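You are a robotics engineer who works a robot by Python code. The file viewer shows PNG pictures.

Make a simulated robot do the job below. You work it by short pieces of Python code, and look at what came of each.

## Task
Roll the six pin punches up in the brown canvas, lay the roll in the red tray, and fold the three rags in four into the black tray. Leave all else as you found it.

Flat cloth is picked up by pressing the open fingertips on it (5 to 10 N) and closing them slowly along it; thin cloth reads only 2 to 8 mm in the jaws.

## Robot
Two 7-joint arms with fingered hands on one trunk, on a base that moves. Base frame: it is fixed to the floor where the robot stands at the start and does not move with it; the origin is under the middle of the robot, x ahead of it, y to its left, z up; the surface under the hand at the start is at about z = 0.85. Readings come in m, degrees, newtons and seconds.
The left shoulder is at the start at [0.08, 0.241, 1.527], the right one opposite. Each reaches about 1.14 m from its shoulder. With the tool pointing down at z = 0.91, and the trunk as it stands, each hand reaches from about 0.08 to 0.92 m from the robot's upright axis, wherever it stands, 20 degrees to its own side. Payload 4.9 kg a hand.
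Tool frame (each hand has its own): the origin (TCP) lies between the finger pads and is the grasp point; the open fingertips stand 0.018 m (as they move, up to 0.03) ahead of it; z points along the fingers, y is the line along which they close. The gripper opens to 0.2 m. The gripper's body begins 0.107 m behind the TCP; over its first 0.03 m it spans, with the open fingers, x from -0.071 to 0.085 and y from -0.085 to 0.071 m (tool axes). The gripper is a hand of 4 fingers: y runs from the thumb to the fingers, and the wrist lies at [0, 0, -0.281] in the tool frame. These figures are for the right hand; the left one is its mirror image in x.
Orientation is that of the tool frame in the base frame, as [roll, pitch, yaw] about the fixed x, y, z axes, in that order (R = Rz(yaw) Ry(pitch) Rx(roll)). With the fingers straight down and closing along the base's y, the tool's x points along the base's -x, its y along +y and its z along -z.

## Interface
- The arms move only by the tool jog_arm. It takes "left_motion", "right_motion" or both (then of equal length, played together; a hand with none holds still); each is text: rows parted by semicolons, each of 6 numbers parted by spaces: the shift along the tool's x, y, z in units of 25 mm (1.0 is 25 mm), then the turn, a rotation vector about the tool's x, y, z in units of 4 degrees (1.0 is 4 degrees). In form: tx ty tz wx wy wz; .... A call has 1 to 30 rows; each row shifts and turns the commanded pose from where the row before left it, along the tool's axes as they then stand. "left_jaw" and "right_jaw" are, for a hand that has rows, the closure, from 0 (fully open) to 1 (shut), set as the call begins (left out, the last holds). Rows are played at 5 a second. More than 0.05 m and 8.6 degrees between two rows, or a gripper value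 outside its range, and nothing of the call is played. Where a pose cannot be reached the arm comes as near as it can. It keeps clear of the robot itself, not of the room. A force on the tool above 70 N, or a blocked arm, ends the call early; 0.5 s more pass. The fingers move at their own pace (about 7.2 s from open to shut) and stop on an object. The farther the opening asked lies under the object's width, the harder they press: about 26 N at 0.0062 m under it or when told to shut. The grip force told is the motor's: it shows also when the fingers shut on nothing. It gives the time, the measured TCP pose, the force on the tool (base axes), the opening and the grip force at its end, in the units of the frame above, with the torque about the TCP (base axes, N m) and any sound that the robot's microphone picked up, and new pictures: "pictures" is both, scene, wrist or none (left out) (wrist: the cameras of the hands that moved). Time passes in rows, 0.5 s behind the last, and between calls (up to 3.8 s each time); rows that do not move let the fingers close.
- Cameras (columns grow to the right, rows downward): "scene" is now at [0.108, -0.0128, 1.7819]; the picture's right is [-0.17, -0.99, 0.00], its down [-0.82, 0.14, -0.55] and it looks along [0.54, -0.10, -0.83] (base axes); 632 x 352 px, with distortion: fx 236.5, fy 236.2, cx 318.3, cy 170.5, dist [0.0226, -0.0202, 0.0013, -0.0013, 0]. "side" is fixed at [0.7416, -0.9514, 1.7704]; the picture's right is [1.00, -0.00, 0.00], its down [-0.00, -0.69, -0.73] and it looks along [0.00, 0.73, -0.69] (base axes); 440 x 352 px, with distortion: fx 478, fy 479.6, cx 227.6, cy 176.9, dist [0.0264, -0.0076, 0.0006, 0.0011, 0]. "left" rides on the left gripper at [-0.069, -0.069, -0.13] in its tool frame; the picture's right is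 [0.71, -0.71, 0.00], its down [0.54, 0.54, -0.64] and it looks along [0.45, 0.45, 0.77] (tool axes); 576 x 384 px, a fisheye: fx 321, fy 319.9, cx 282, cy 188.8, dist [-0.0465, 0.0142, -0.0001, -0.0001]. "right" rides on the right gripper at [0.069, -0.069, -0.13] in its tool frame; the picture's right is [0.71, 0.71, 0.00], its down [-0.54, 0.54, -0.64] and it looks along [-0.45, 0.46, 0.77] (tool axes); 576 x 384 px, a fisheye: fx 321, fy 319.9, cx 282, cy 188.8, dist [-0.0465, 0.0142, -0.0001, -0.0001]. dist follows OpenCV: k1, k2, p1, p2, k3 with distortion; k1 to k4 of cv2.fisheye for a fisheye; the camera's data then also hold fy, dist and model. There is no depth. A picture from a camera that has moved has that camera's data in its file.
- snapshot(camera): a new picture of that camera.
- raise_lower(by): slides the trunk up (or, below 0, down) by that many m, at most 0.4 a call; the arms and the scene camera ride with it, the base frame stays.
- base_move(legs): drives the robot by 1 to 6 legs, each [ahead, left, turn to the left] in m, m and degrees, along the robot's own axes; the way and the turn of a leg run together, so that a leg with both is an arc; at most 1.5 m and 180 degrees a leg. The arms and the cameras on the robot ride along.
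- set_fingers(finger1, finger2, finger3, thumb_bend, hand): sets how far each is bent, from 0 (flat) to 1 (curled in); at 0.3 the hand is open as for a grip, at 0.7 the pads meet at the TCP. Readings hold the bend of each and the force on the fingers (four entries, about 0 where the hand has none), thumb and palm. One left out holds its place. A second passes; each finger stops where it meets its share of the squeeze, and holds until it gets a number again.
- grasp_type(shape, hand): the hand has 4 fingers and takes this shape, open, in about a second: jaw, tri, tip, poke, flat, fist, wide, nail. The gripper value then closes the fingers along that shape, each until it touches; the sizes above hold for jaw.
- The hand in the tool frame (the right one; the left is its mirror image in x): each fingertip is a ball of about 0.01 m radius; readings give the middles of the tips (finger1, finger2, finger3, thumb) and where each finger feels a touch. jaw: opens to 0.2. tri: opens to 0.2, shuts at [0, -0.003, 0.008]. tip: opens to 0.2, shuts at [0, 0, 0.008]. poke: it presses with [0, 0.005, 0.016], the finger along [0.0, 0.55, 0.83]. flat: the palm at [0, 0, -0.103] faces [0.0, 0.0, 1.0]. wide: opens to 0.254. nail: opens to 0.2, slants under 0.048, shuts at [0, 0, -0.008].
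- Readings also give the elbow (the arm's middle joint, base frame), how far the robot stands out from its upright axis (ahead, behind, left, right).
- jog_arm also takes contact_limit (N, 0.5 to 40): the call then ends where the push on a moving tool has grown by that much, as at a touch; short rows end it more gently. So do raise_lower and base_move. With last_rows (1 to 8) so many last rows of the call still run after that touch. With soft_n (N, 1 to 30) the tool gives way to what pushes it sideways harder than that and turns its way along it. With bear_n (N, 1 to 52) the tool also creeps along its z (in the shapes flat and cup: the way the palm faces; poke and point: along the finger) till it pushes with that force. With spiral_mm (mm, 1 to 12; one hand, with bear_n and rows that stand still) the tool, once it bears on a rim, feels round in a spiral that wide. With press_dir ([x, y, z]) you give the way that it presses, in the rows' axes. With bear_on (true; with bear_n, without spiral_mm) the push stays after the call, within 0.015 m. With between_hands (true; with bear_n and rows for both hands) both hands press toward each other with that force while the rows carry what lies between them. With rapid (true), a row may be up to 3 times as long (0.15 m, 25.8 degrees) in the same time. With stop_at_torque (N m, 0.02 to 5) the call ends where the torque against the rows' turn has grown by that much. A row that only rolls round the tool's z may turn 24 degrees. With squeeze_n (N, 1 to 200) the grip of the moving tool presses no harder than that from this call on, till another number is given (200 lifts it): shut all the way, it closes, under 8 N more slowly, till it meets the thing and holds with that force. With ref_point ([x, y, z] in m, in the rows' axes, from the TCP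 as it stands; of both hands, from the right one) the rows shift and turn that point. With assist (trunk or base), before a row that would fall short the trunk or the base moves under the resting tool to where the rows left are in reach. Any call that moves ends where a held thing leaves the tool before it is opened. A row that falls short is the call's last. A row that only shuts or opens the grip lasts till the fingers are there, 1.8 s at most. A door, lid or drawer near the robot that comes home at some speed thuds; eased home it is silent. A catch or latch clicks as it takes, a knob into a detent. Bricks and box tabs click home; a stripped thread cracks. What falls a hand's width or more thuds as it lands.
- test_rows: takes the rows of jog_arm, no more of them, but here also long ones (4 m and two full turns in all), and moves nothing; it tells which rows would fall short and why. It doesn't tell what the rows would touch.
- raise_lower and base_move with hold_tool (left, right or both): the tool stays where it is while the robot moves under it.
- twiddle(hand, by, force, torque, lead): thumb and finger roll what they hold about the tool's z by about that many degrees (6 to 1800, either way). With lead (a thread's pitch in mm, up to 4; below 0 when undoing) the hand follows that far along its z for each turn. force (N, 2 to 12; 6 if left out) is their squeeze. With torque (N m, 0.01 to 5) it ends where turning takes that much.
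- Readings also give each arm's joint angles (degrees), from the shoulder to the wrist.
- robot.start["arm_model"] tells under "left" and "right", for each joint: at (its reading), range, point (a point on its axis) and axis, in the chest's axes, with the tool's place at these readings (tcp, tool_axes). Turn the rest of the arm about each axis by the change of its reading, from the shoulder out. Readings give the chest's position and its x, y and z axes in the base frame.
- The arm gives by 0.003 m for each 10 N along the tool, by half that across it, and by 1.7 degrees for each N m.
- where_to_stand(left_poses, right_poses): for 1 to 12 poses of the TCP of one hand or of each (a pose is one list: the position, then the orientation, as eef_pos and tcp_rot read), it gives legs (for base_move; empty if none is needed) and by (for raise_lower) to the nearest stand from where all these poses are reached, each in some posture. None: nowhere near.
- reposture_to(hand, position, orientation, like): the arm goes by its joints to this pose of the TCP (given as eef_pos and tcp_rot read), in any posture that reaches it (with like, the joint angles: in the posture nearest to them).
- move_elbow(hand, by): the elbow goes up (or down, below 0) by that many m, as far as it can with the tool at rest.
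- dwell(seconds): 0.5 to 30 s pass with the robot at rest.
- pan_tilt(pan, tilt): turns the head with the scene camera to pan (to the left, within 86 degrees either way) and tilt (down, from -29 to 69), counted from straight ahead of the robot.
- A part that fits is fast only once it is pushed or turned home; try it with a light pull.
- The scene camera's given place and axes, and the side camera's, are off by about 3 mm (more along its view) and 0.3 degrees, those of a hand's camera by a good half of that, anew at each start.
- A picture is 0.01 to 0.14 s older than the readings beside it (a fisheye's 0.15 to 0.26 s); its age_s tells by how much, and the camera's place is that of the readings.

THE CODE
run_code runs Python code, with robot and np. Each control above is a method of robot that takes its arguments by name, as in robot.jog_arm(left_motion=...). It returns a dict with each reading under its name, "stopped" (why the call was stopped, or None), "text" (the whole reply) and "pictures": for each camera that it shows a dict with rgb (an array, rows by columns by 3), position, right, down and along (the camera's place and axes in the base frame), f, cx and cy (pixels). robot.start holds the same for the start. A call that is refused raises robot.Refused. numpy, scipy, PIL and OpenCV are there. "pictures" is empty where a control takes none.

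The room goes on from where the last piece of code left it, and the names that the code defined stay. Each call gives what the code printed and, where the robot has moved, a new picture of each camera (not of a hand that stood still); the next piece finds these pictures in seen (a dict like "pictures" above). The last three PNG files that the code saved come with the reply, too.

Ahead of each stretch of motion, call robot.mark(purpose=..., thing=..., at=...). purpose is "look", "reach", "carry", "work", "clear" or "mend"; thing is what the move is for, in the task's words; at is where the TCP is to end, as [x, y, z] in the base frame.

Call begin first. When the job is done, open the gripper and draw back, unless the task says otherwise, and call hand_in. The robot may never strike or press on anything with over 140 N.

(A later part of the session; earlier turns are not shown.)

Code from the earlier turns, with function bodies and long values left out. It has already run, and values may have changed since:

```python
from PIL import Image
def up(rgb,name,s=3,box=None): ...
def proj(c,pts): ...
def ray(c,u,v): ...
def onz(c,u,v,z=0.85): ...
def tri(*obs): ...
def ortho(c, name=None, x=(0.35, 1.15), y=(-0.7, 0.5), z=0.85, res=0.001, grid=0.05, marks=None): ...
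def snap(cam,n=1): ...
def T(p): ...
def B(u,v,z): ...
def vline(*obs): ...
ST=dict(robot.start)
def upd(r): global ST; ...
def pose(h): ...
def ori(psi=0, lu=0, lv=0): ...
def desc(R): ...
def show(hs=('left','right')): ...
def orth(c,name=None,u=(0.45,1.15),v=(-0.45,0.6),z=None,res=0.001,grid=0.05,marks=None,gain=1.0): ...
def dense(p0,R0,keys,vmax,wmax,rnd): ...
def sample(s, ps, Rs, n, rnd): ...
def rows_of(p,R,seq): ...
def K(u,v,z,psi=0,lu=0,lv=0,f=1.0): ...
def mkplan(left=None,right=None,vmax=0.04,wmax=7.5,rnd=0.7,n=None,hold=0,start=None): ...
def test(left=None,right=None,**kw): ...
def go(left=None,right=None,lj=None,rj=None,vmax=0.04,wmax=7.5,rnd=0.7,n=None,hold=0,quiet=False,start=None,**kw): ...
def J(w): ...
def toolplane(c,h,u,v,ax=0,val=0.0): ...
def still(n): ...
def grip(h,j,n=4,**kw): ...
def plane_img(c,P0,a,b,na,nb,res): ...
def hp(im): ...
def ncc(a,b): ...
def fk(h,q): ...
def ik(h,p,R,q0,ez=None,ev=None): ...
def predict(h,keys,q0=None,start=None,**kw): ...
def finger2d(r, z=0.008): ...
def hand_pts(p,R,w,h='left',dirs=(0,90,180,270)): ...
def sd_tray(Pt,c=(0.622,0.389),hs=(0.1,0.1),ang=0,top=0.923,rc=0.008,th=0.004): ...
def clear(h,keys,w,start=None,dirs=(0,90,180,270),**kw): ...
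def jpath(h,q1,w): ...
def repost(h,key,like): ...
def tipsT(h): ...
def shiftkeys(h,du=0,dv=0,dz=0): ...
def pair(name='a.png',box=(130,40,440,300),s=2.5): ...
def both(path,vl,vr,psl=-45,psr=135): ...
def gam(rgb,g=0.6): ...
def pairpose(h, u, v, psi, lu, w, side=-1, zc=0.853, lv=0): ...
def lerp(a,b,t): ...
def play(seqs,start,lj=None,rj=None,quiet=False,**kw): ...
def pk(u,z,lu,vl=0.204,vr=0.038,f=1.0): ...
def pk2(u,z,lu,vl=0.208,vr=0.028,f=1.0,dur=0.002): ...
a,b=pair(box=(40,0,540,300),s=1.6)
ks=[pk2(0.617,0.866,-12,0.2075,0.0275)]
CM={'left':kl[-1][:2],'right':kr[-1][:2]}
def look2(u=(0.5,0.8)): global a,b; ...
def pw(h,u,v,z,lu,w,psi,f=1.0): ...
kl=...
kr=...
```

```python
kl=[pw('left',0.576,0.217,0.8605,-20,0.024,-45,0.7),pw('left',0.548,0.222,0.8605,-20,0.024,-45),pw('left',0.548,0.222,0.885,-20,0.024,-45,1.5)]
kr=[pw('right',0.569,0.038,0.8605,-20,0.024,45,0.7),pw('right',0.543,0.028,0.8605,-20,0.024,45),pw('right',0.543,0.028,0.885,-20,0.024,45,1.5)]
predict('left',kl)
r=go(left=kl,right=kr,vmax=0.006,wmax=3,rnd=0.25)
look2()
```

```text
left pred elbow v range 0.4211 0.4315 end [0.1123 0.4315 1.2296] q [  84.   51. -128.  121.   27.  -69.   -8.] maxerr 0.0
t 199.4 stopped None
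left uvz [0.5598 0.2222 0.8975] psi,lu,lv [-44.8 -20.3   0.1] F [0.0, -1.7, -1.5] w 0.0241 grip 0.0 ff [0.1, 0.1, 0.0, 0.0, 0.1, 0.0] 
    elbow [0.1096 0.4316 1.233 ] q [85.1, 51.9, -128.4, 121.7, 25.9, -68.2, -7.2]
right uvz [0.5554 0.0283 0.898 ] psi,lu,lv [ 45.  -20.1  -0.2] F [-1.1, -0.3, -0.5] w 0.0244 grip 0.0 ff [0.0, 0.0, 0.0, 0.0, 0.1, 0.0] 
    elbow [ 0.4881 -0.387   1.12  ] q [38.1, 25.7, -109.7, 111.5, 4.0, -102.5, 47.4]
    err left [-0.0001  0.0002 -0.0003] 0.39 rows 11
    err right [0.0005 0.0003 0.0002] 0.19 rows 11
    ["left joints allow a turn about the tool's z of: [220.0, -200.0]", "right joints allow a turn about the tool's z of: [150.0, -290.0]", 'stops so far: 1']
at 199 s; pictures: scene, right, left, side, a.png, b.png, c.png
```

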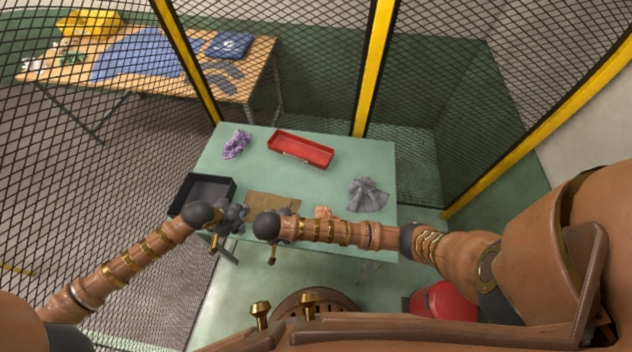

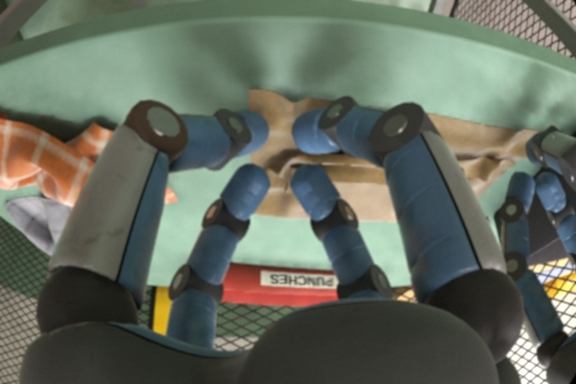

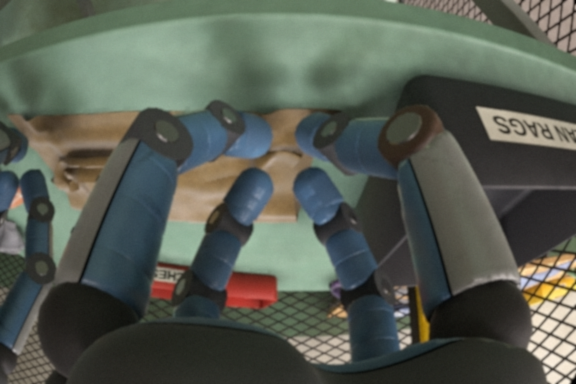

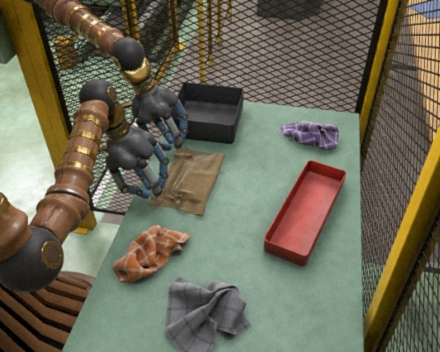

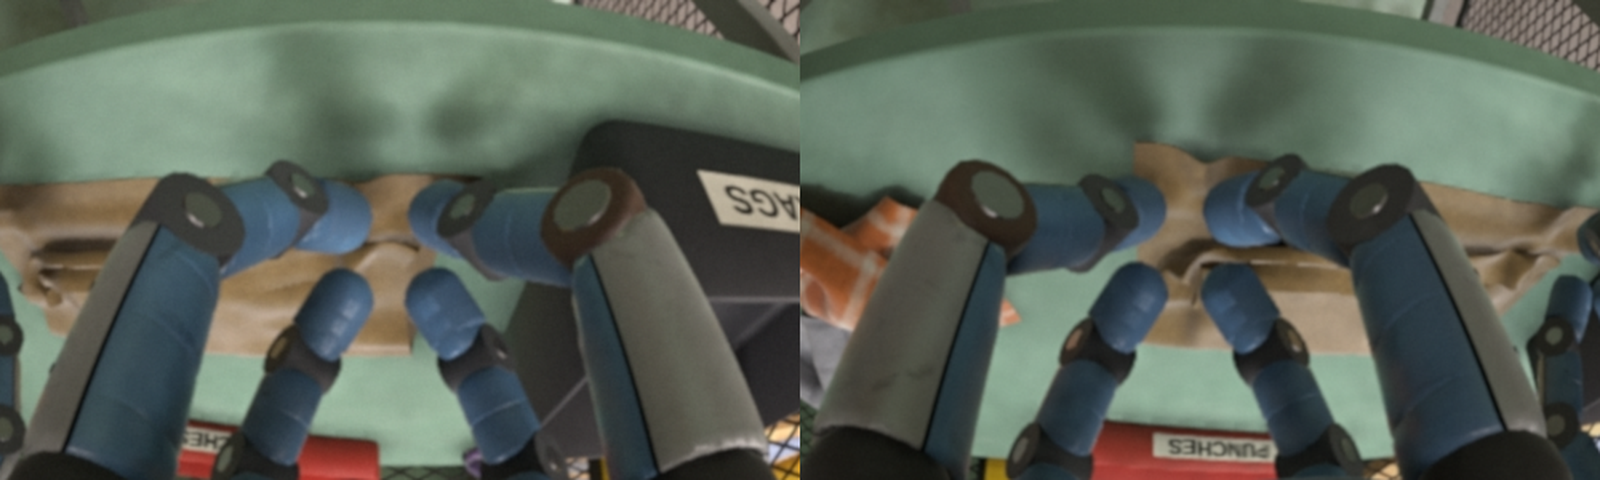

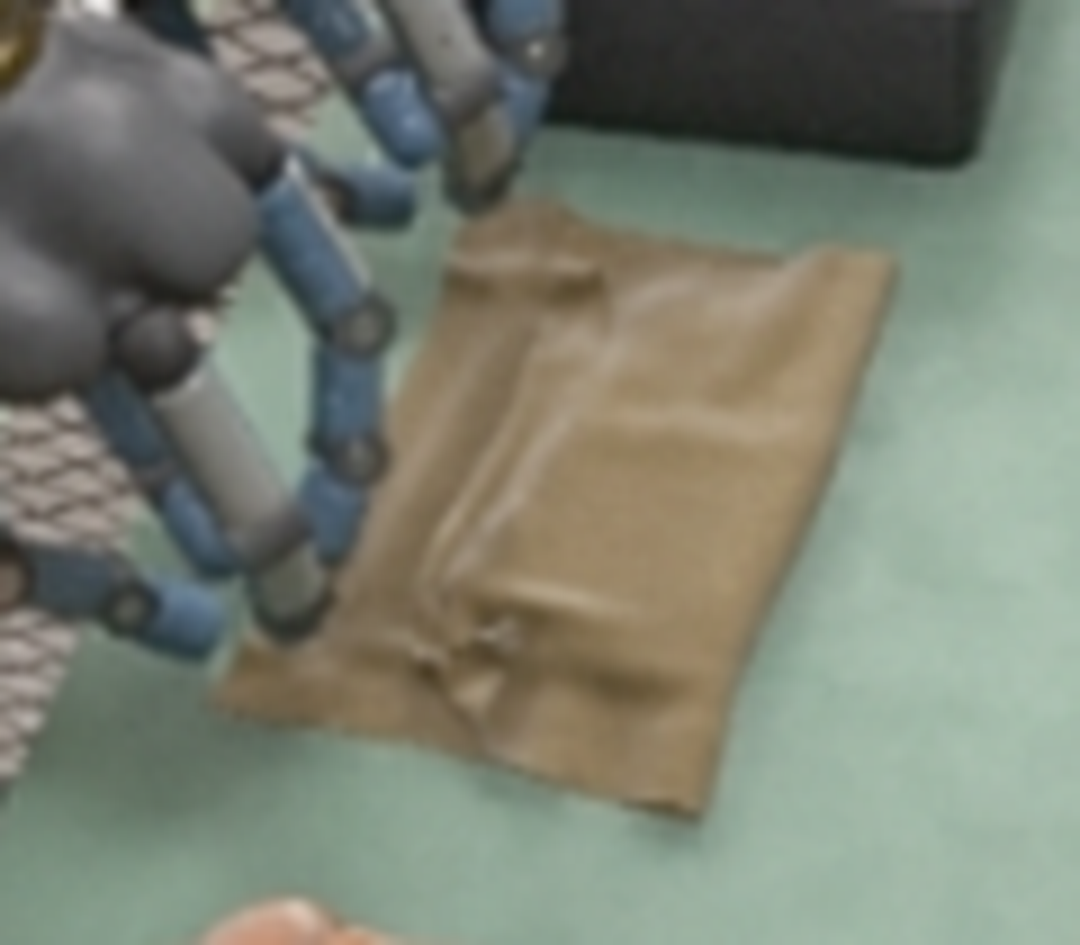

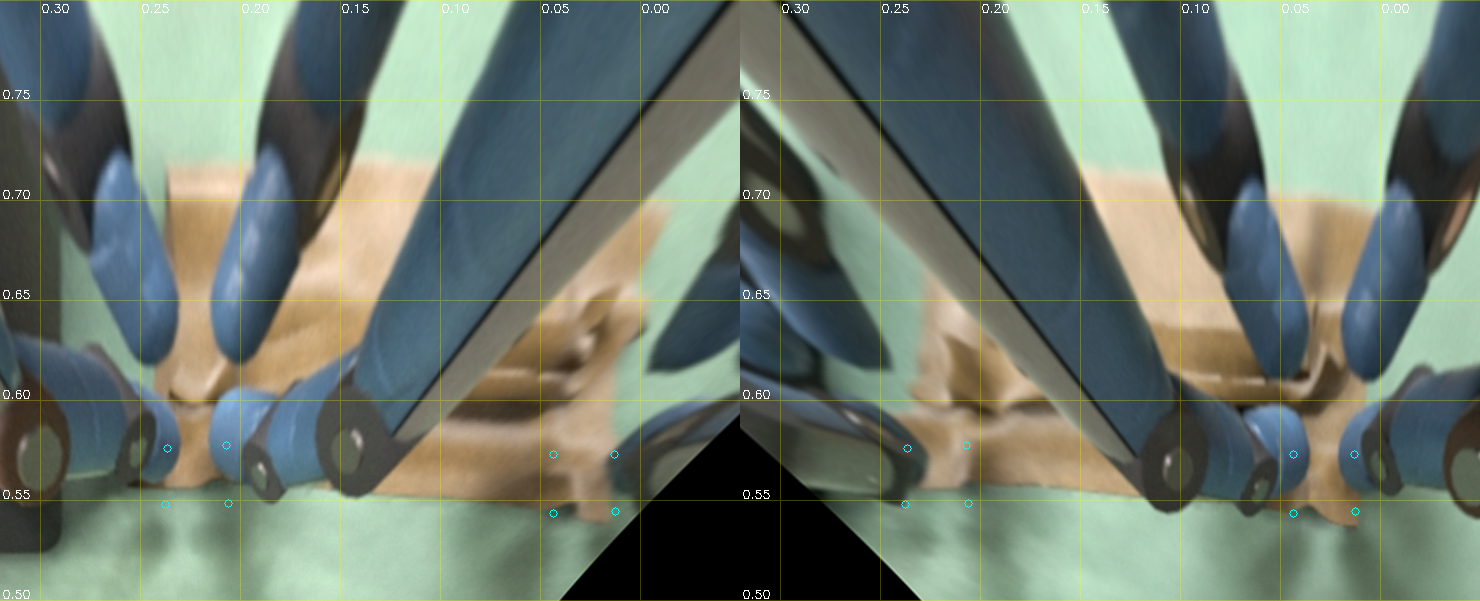

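```python
robot.mark(purpose='reach',thing='brown canvas',at=list(B(0.68,0.10,0.872)))
kl=[K(0.58,0.235,0.97,-40,-20),K(0.72,0.33,1.0,-15,-15)]
kr=[K(0.575,0.04,0.935,35,-14),K(0.675,0.10,0.945,-4,0)]
clear('left',kl,0.024);predict('left',kl);predict('right',kr);test(left=kl,right=kr)
```

```text
left clearance mm black,red,table,lfence,bfence [ 17.1 239.2  36.6 159.7 348.7] at rows [0 7 0 7 7]
left pred elbow v range 0.4348 0.4419 end [0.2478 0.44   1.2529] q [ 63.  52. -92. 102.  47. -82.   5.] maxerr 0.0
right pred elbow v range -0.3806 -0.2868 end [ 0.5413 -0.2868  1.1575] q [   9.   31.  -61.   90.   28. -105.   78.] maxerr 0.0
9 rows: every row is in reach
left fingertips at the last pose, as now bent (base frame): [[0.76, 0.175, 0.991], [0.788, 0.186, 0.998], [0.778, 0.214, 0.994], [0.75, 0.204, 0.987]]
right fingertips at the last pose, as now bent (base frame): [[0.687, -0.001, 0.937], [0.703, -0.027, 0.937], [0.676, -0.043, 0.937], [0.66, -0.017, 0.937]]
at 199 s; pictures: scene, side
```

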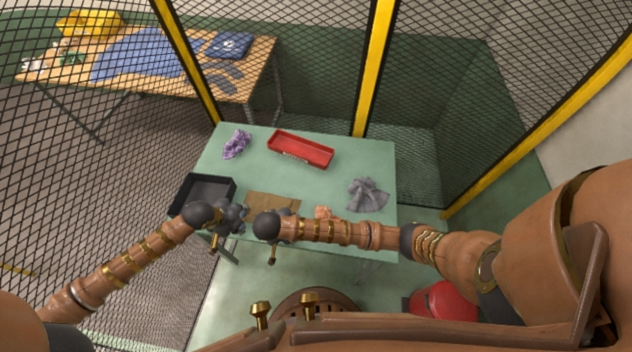

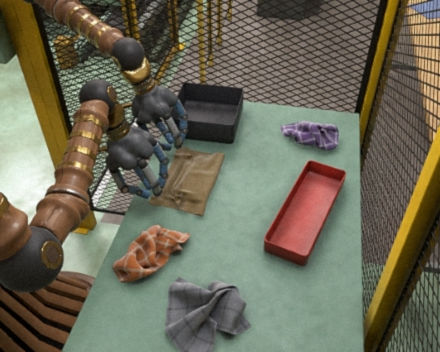

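```python
import inspect
show()
```

```text
t 199.4 stopped None
left uvz [0.5598 0.2222 0.8975] psi,lu,lv [-44.8 -20.3   0.1] F [0.0, -1.7, -1.5] w 0.0241 grip 0.0 ff [0.1, 0.1, 0.0, 0.0, 0.1, 0.0] 
    elbow [0.1096 0.4316 1.233 ] q [85.1, 51.9, -128.4, 121.7, 25.9, -68.2, -7.2]
right uvz [0.5554 0.0283 0.898 ] psi,lu,lv [ 45.  -20.1  -0.2] F [-1.1, -0.3, -0.5] w 0.0244 grip 0.0 ff [0.0, 0.0, 0.0, 0.0, 0.1, 0.0] 
    elbow [ 0.4881 -0.387   1.12  ] q [38.1, 25.7, -109.7, 111.5, 4.0, -102.5, 47.4]
at 199 s; pictures: none, as the robot has not moved
```

```python
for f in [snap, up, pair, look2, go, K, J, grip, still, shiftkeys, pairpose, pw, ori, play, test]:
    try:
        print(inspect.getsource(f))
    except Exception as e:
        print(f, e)
sc=snap('scene',3); sd=snap('side',3)
print(type(sc), sc.keys() if hasattr(sc,'keys') else None)
up(sc['rgb'],'a.png',2); up(sd['rgb'],'b.png',2.5)
```

```text
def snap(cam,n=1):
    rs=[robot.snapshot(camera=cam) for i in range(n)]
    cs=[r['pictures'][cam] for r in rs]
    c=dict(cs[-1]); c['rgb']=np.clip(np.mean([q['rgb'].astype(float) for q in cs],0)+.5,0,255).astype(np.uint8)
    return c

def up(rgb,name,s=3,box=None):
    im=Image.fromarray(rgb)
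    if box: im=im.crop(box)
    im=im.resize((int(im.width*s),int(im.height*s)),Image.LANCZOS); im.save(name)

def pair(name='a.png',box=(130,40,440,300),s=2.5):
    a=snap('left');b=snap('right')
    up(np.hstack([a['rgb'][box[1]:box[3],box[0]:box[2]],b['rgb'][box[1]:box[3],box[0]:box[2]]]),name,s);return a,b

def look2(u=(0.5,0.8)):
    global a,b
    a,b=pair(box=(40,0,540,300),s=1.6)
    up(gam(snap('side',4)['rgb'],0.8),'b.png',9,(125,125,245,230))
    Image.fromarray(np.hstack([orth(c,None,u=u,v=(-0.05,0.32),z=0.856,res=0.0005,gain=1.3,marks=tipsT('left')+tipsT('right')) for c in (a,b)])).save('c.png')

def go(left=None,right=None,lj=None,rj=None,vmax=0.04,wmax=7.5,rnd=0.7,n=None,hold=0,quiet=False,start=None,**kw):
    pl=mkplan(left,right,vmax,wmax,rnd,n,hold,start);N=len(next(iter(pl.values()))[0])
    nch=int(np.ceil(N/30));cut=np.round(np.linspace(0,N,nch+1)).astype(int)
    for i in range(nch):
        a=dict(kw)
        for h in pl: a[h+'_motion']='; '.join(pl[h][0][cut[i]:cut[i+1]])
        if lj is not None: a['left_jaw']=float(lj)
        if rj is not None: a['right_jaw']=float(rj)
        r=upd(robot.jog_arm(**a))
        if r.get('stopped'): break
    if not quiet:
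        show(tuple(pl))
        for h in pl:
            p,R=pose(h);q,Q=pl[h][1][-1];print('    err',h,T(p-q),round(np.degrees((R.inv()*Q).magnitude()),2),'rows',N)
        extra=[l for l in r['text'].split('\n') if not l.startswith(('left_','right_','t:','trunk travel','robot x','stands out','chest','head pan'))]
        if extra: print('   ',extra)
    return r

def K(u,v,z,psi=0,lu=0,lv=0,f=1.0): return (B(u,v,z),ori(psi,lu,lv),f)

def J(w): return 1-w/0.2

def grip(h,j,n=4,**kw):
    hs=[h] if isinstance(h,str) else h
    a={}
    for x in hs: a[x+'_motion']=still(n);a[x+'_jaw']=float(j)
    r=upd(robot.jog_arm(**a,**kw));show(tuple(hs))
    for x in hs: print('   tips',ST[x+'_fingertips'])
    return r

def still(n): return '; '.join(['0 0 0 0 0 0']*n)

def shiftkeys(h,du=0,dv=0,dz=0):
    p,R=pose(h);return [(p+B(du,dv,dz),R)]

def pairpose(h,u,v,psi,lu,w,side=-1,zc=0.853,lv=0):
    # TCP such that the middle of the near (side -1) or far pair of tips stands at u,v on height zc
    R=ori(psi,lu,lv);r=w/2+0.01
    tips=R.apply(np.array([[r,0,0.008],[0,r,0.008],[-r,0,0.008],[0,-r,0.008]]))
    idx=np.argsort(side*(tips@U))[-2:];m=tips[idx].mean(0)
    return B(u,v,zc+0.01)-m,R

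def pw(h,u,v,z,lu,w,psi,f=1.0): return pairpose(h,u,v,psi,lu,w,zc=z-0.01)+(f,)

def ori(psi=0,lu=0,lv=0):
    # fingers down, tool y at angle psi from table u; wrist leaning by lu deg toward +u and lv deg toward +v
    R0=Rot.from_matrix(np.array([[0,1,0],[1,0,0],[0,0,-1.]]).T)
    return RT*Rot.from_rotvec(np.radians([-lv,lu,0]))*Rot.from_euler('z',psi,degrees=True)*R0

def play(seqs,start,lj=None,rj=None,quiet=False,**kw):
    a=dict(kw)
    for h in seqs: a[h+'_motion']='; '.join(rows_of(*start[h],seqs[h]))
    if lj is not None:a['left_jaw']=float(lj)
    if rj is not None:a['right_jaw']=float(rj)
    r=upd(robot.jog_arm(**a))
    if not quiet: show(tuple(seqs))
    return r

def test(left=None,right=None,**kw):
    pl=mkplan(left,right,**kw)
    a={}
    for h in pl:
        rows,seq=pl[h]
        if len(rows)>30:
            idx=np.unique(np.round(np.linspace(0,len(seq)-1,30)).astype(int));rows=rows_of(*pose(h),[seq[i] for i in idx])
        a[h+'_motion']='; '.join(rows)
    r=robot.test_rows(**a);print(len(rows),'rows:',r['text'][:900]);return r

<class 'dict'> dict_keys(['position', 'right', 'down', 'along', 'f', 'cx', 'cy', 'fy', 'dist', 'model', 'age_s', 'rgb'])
at 199 s; pictures: a.png, b.png
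```

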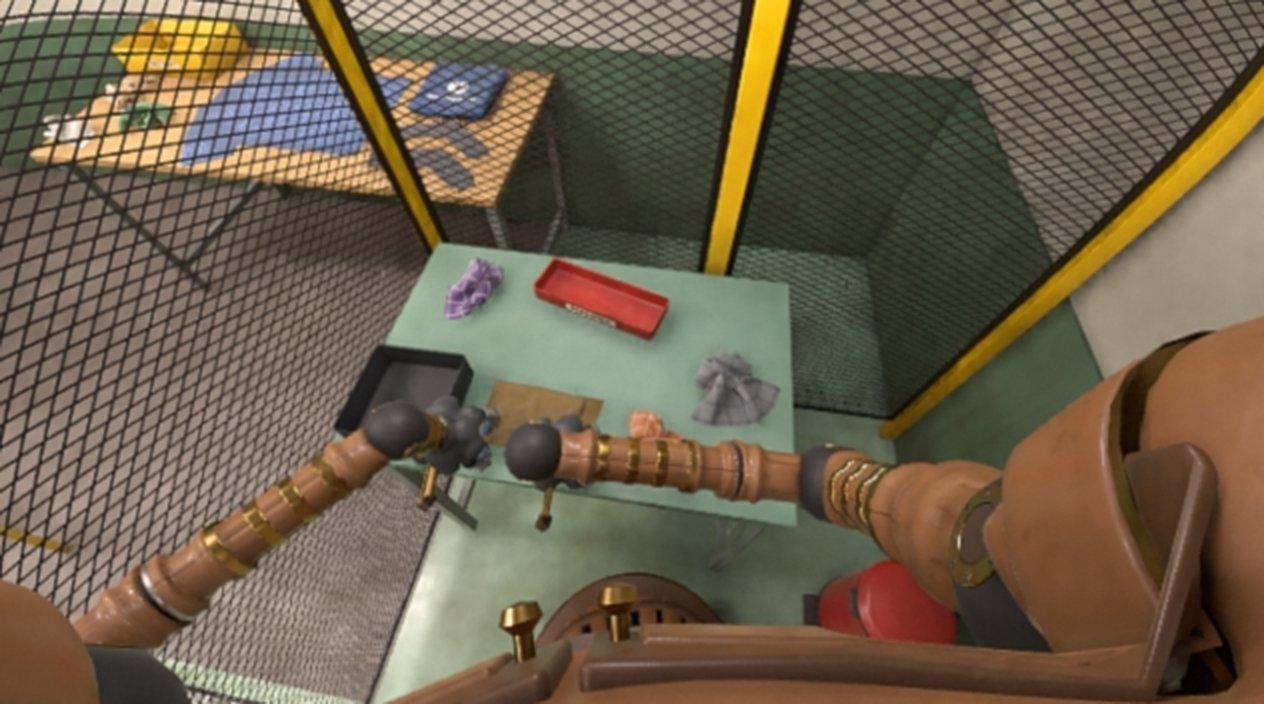

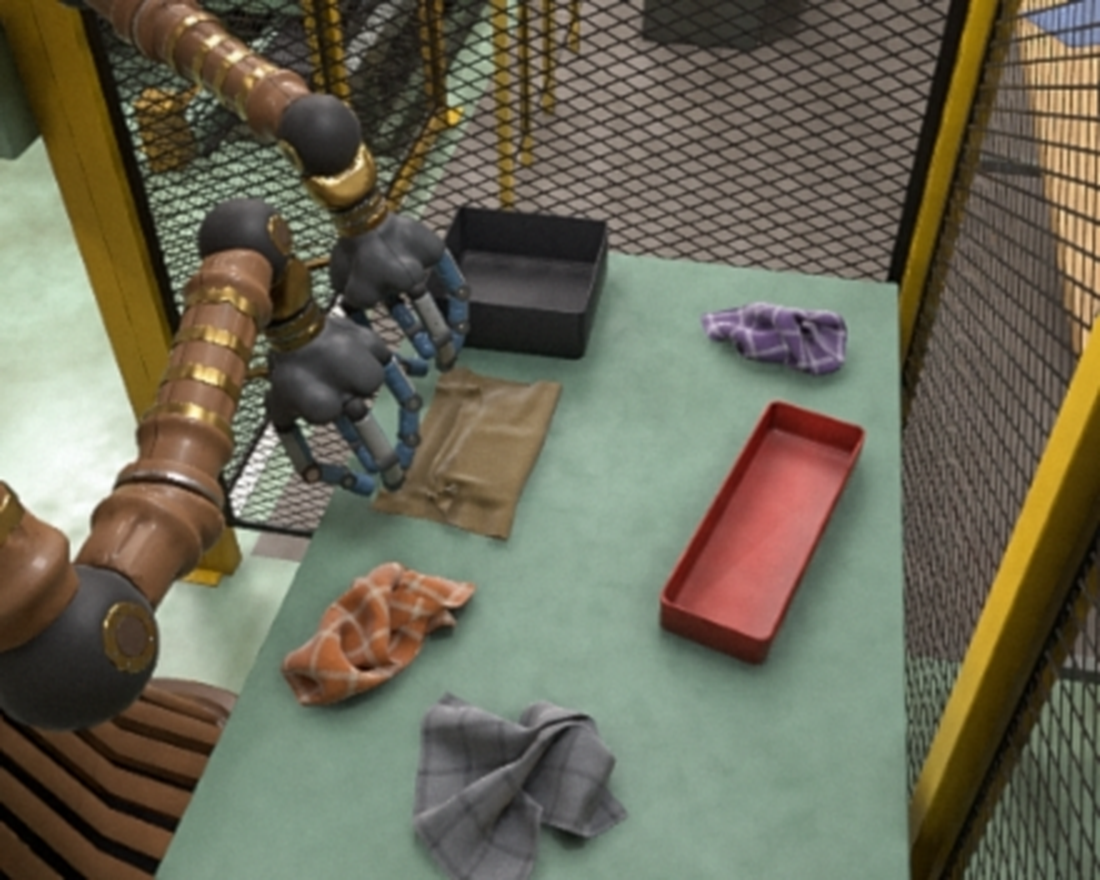

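```python
look2()
```

```text
at 199 s; pictures: a.png, b.png, c.png
```

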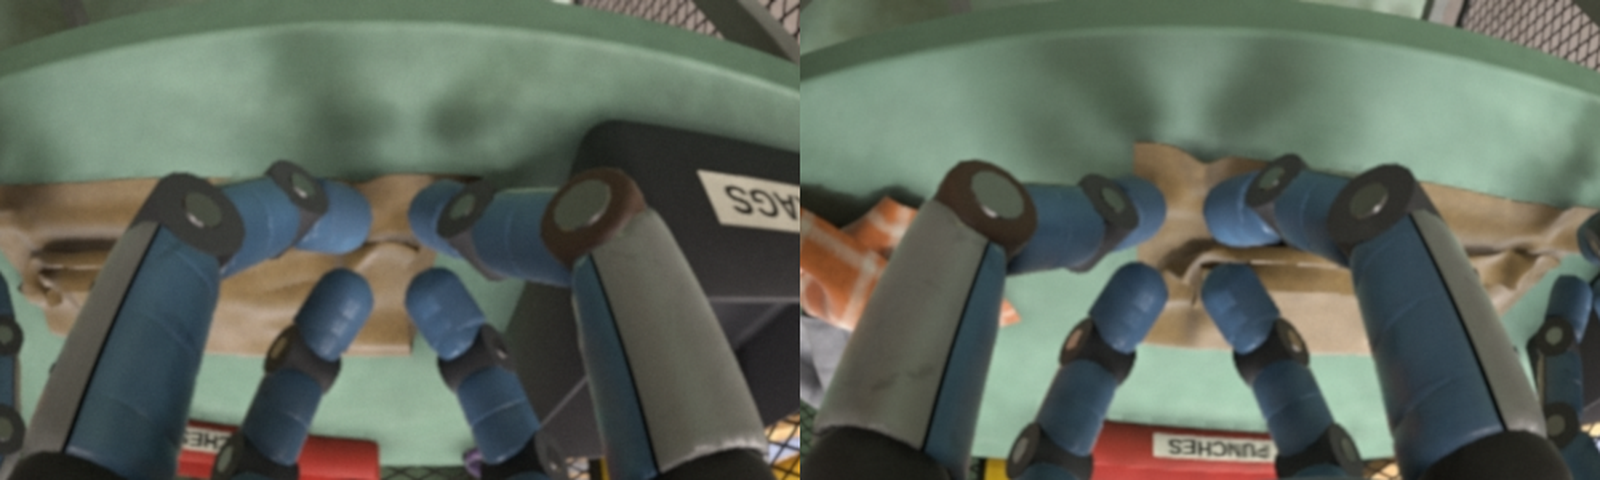

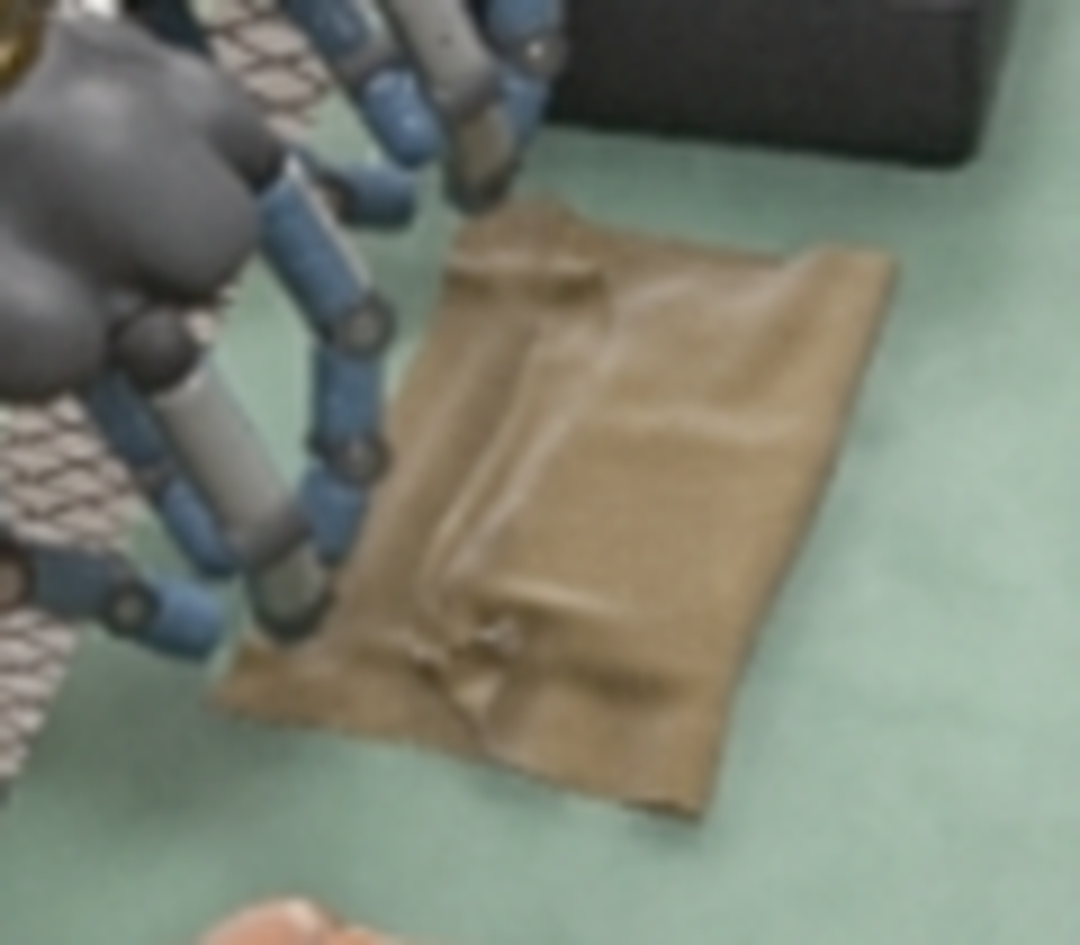

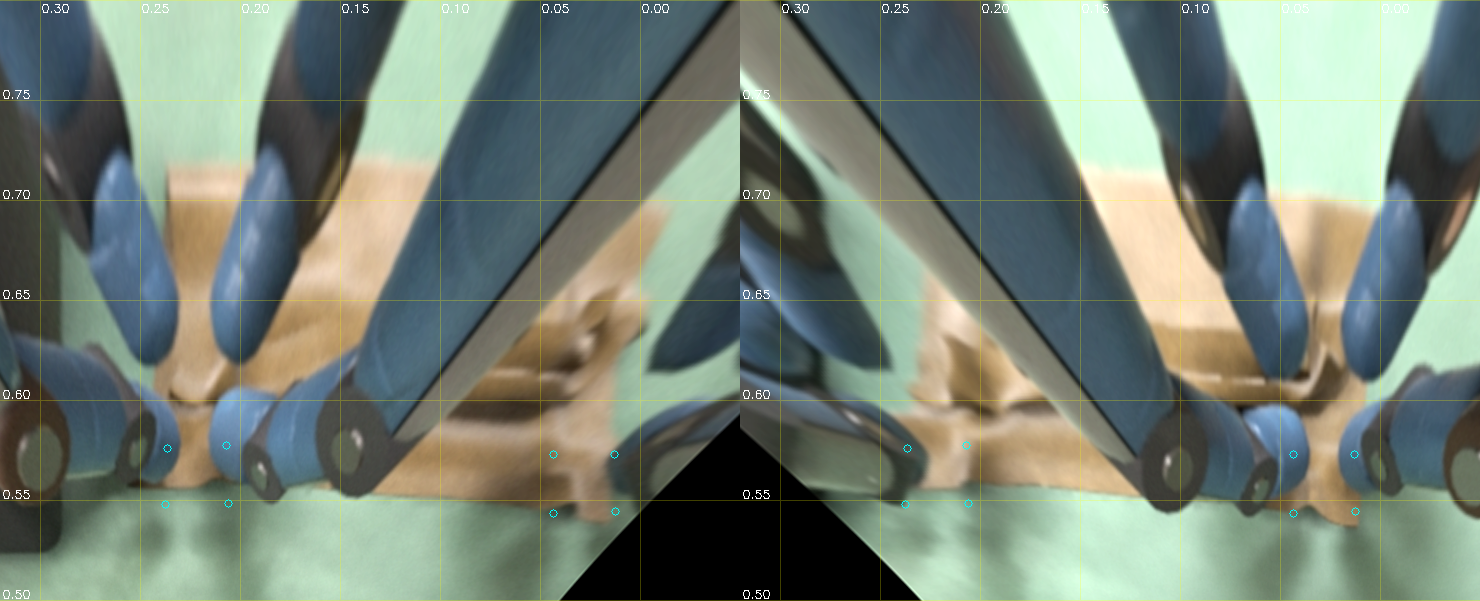

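```python
print({k:ST[k] for k in ST if 'finger' in k or 'bend' in k})
def hh(kl,kr,wl,wr,start=None):
    pl=mkplan(kl,kr,start=start);o=[]
    N=len(next(iter(pl.values()))[1])
    for i in range(N):
        A=hand_pts(*(pl['left'][1][i] if 'left' in pl else (start or {}).get('left',pose('left'))),wl,'left');Bq=hand_pts(*(pl['right'][1][i] if 'right' in pl else (start or {}).get('right',pose('right'))),wr,'right')
        d=np.linalg.norm(A[0][:,None]-Bq[0][None],axis=2)-A[1][:,None]-Bq[1][None];o.append(d.min())
    print('hand-hand mm',np.round(np.array(o)*1000))
kl=[K(0.60,0.175,0.925,-27,-17),K(0.646,0.102,0.906,-4,-12)]
kr=[K(0.535,-0.02,0.94,45,-20),K(0.52,-0.06,0.945,45,-20)]
hh(kl,kr,0.056,0.024); test(left=kl,right=kr); predict('left',kl); clear('left',kl,0.056)
for j in robot.start['arm_model']['left']['joints'] if 'joints' in robot.start['arm_model']['left'] else []: print(j['range'])
```

```text
{'left_finger_force': 0.0, 'left_bend': [0.65, 0.65, 0.65, 0.65], 'left_finger forces': [0.1, 0.1, 0.0, 0.0, 0.1, 0.0], 'left_fingertips': [[-0.0221, 0.0007, 0.0085], [0.0003, 0.0221, 0.0081], [0.0201, -0.0002, 0.0081], [0.0, -0.022, 0.0075]], 'right_finger_force': 0.0, 'right_bend': [0.65, 0.65, 0.65, 0.65], 'right_finger forces': [0.0, 0.0, 0.0, 0.0, 0.1, 0.0], 'right_fingertips': [[0.0217, -0.0005, 0.0081], [-0.0002, 0.0219, 0.0081], [-0.0223, 0.0004, 0.0079], [-0.0006, -0.0215, 0.008]]}
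hand-hand mm [67. 64. 59. 46. 43. 39. 24. 20.]
8 rows: every row is in reach
left fingertips at the last pose, as now bent (base frame): [[0.65, -0.037, 0.898], [0.676, -0.021, 0.903], [0.661, 0.004, 0.898], [0.635, -0.011, 0.893]]
right fingertips at the last pose, as now bent (base frame): [[0.492, -0.135, 0.932], [0.521, -0.14, 0.943], [0.515, -0.17, 0.943], [0.487, -0.165, 0.932]]
left pred elbow v range 0.276 0.4263 end [0.2158 0.276  1.1209] q [  65.   25. -103.  111.   20.  -93.   23.] maxerr 0.0
left clearance mm black,red,table,lfence,bfence [ 15.3 192.2  22.6 282.4 409.9] at rows [0 7 0 0 7]
at 199 s; pictures: scene, side
```

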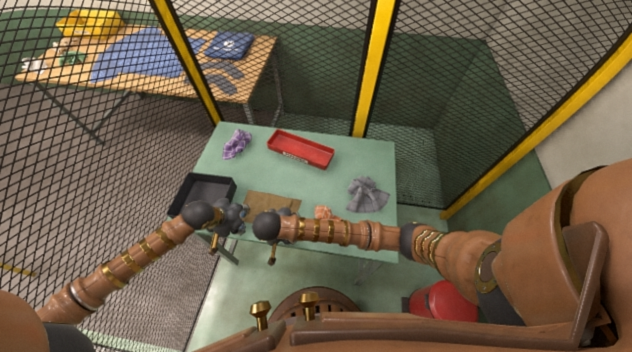

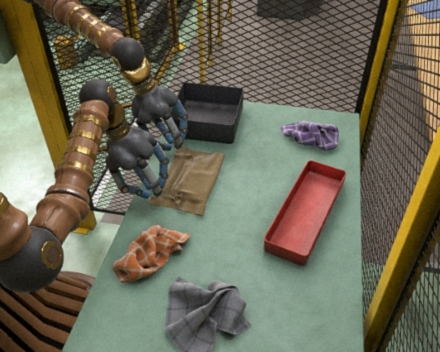

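```python
kr=[K(0.53,-0.025,0.94,45,-20),K(0.51,-0.07,0.945,45,-20)]
robot.mark(purpose='reach',thing='brown canvas',at=[float(x) for x in kl[-1][0]])
go(left=kl,right=kr,lj=J(0.056))
r=upd(robot.set_fingers(finger2=0.552,thumb_bend=0.5,hand='left'));show(('left',));print(ST['left_fingertips'],ST['left_bend']);print(np.round(tipsT('left'),4))
look2()
```

```text
t 201.6 stopped None
left uvz [0.6463 0.1011 0.9058] psi,lu,lv [ -4.  -11.6  -0.1] F [-1.3, -1.5, -0.7] w 0.0558 grip 0.0 ff [0.0, 0.0, 0.0, 0.0, 0.1, 0.0] 
    elbow [0.2133 0.2695 1.119 ] q [65.9, 24.6, -103.2, 111.3, 19.2, -93.6, 22.1]
right uvz [ 0.51   -0.0708  0.9458] psi,lu,lv [ 45.2 -20.2   0. ] F [-0.7, 0.6, -0.7] w 0.0244 grip 0.0 ff [0.0, 0.0, 0.0, 0.0, 0.1, 0.0] 
    elbow [ 0.5121 -0.469   1.146 ] q [53.3, 34.6, -129.8, 129.4, 6.2, -109.0, 56.0]
    err left [ 0.0003 -0.0009 -0.0002] 0.38 rows 8
    err right [-0.     -0.0008  0.0008] 0.29 rows 8
    ["left joints allow a turn about the tool's z of: [270.0, -170.0]", "right joints allow a turn about the tool's z of: [140.0, -300.0]", 'stops so far: 1']
t 202.5 stopped None
left uvz [0.6464 0.1012 0.9059] psi,lu,lv [ -4.  -11.7  -0.1] F [-1.3, -1.5, -0.7] w 0.0554 grip 0.1 ff [0.1, 0.0, 0.1, 0.1, 0.0, 0.0] 
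    elbow [0.2133 0.2695 1.119 ] q [66.0, 24.6, -103.3, 111.4, 19.2, -93.5, 22.0]
[[-0.0383, 0.0, 0.008], [0.0006, 0.0471, 0.008], [0.0383, 0.0, 0.0084], [0.0004, -0.0589, 0.0074]] [0.59, 0.55, 0.59, 0.5]
[[0.6454 0.063  0.8975]
 [0.6941 0.0985 0.9076]
 [0.6507 0.1394 0.8983]
 [0.5904 0.1057 0.8867]]
at 203 s; pictures: scene, right, left, side, a.png, b.png, c.png
```

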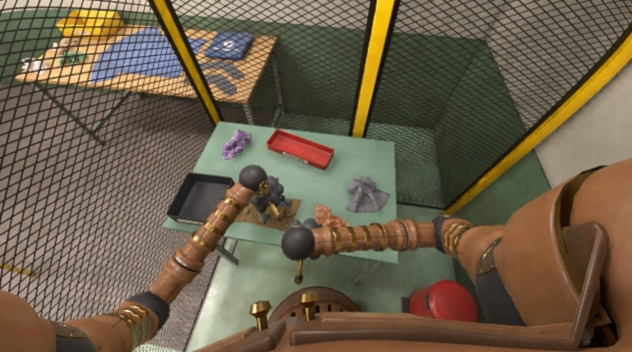

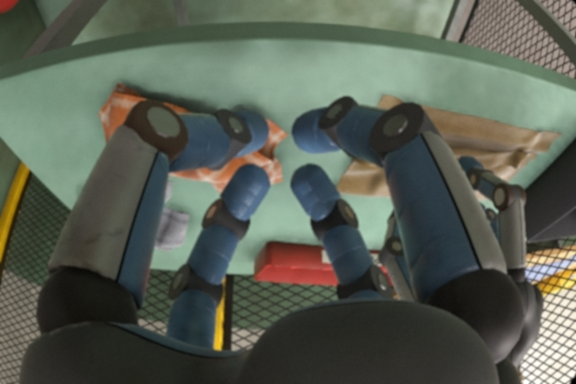

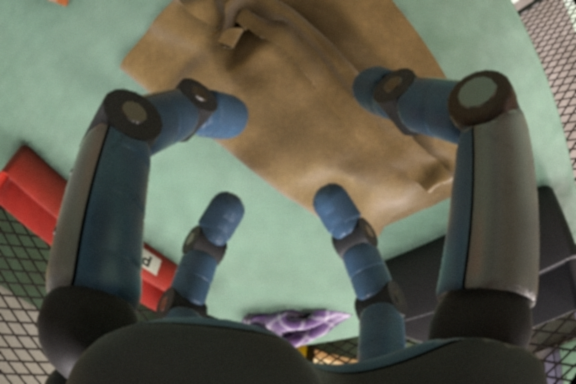

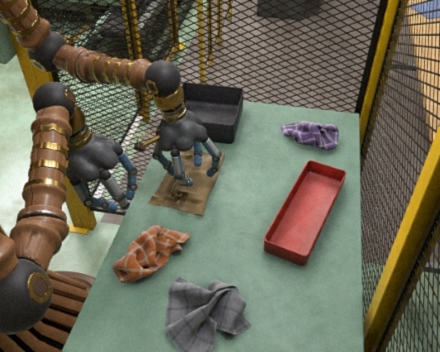

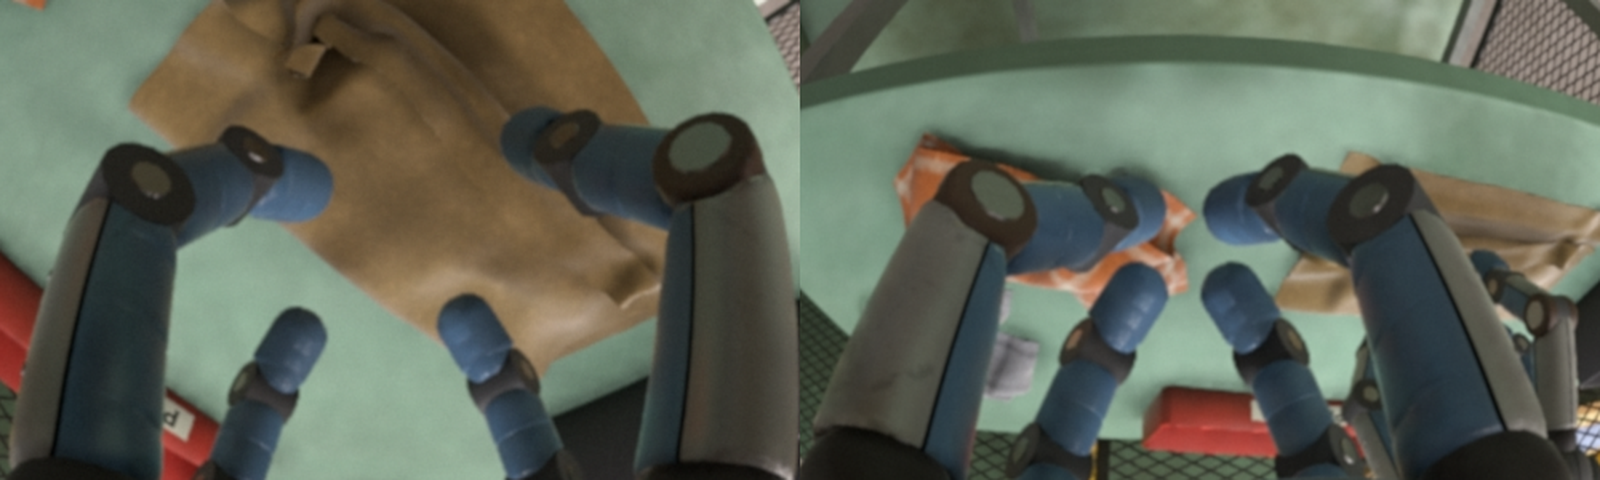

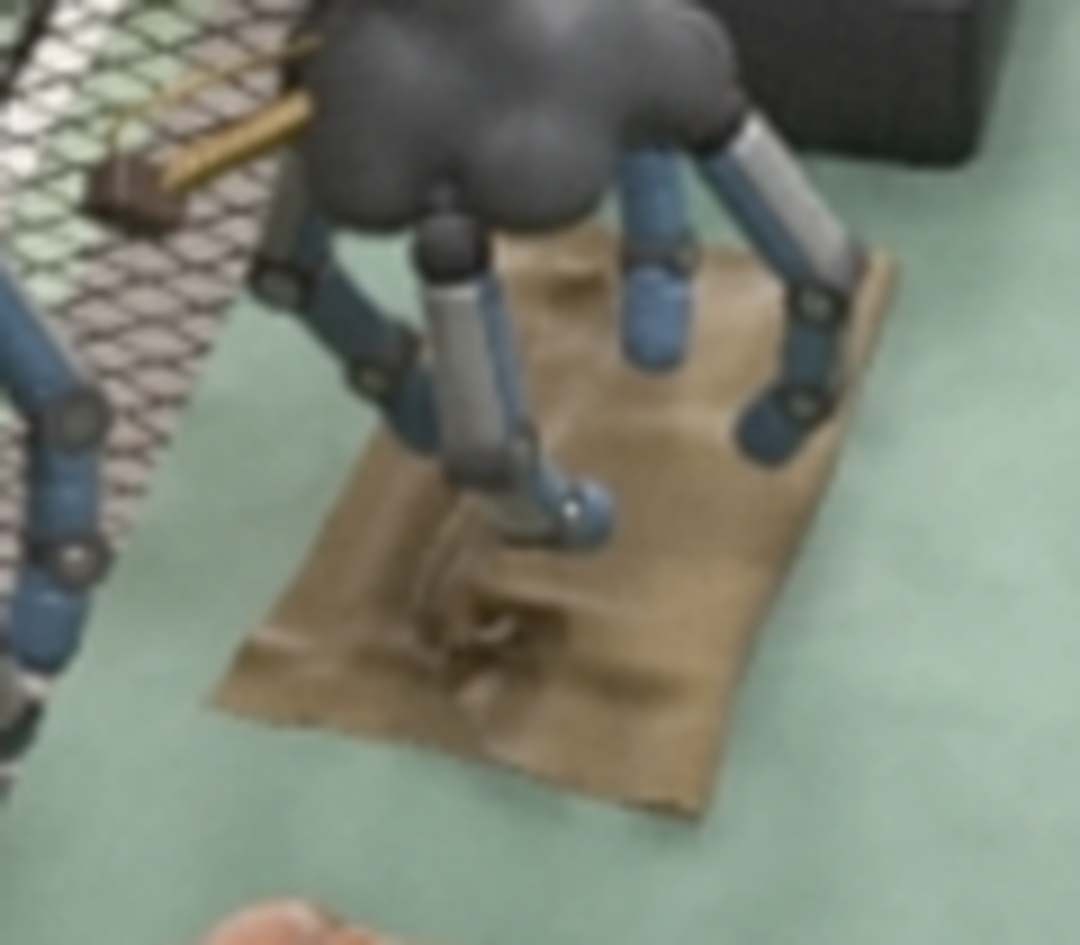

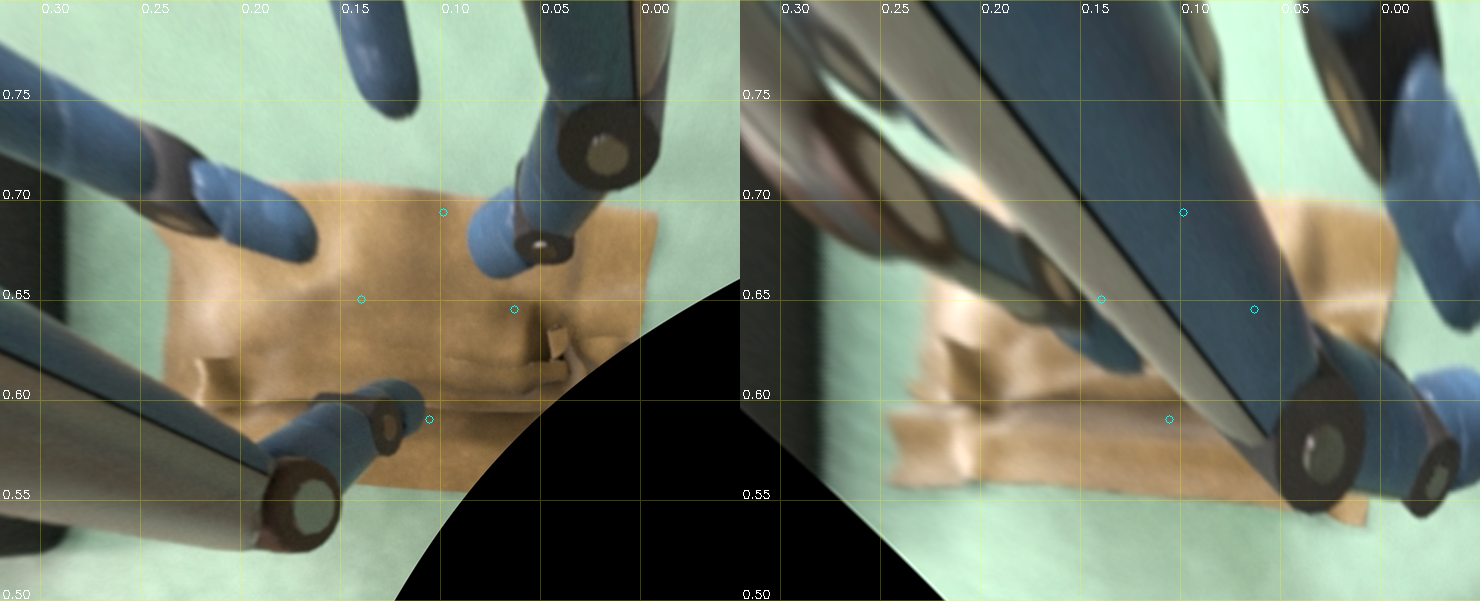

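```python
p,R=pose('left')
robot.mark(purpose='work',thing='brown canvas',at=[float(x) for x in p+B(0.07,-0.005,-0.022)])
r=go(left=shiftkeys('left',-0.002,0,-0.026),vmax=0.005,contact_limit=5)
print(np.round(tipsT('left'),4)); print([l for l in r['text'].split('\n') if 'touch' in l or 'finger' in l])
```

```text
t 204.6 stopped stopped in row 7 (left hand): the force on the tool changed by as much as was asked; the commanded pose now lies on the row's line, as far along as the tool got
left uvz [0.6442 0.1008 0.8834] psi,lu,lv [ -4.1 -11.7   0. ] F [0.5, -1.8, 1.5] w 0.0554 grip 0.1 ff [0.0, 0.0, 0.0, 0.0, 0.0, 0.0] 
    elbow [0.2074 0.2684 1.118 ] q [67.6, 24.5, -105.8, 109.2, 18.6, -90.5, 21.9]
    err left [-0.0003 -0.0004  0.0035] 0.14 rows 7
    ["left joints allow a turn about the tool's z of: [270.0, -170.0]", 'stops so far: 1', "stopped in row 7 (left hand): the force on the tool changed by as much as was asked; the commanded pose now lies on the row's line, as far along as the tool got"]
[[0.6429 0.0635 0.8749]
 [0.6918 0.098  0.8851]
 [0.6485 0.139  0.8757]
 [0.5873 0.1048 0.8636]]
['left_finger_force: 0.1', 'left_shape: fingers', 'left_finger forces: [0.0, 0.0, 0.0, 0.0, 0.0, 0.0]', 'left_fingertips: [[-0.0374, -0.0003, 0.0081], [0.0006, 0.0471, 0.008], [0.0383, 0.0, 0.0084], [-0.0003, -0.0598, 0.0078]]', 'right_finger_force: 0.1', 'right_finger forces: [0.0, 0.0, 0.0, 0.0, 0.0, 0.0]', 'right_fingertips: [[0.0217, -0.0005, 0.0081], [-0.0002, 0.0219, 0.0081], [-0.0223, 0.0004, 0.0079], [-0.0006, -0.0215, 0.008]]']
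at 205 s; pictures: scene, left, side
```

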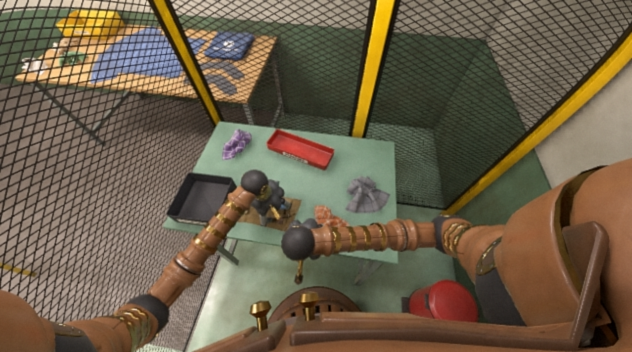

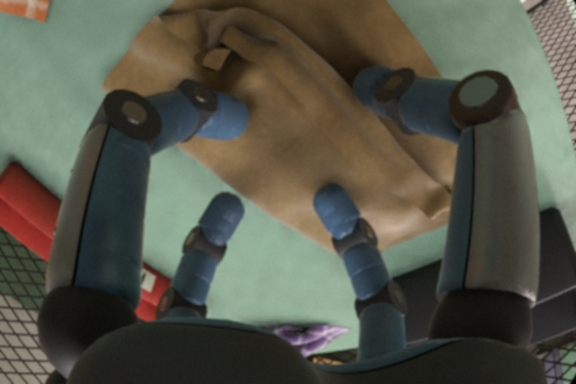

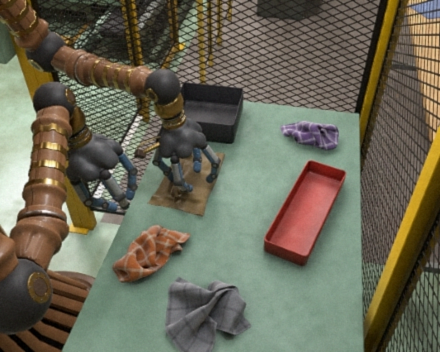

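```python
c0=snap('left');s0=snap('side',3)
ks=[K(0.650,0.1005,0.8822,-4,-10),K(0.7145,0.096,0.8822,-4,-10)]
r=go(left=ks,vmax=0.008)
print(np.round(tipsT('left'),4))
def look3(u=(0.52,0.82),box=(125,115,265,230),hs=('left',)):
    global cl,cr,cs
    cs=snap('side',4);up(gam(cs['rgb'],0.8),'b.png',8,box)
    cc=[snap(h) for h in hs]
    up(np.hstack([gam(c['rgb'],0.8) for c in cc]),'a.png',2 if len(hs)==1 else 1.4)
    Image.fromarray(np.hstack([orth(c,None,u=u,v=(-0.05,0.32),z=0.858,res=0.0005,gain=1.3,marks=tipsT('left')+tipsT('right')) for c in cc+[cs]])).save('c.png')
look3()
```

```text
t 207.2 stopped None
left uvz [0.714  0.0962 0.8836] psi,lu,lv [-4.1 -9.7 -0. ] F [-2.3, -0.2, 4.9] w 0.0571 grip 0.2 ff [1.6, 0.0, 0.0, 0.0, 0.1, 0.1] 
    elbow [0.2857 0.2623 1.133 ] q [45.0, 27.0, -85.3, 97.9, 22.9, -90.3, 22.0]
    err left [-0.0005  0.0002  0.0014] 0.28 rows 11
    ["left joints allow a turn about the tool's z of: [250.0, -170.0]", 'stops so far: 1']
[[0.7135 0.0594 0.8763]
 [0.7617 0.0935 0.8837]
 [0.7181 0.1344 0.8758]
 [0.6553 0.1009 0.8649]]
at 207 s; pictures: scene, left, side, b.png, a.png, c.png
```

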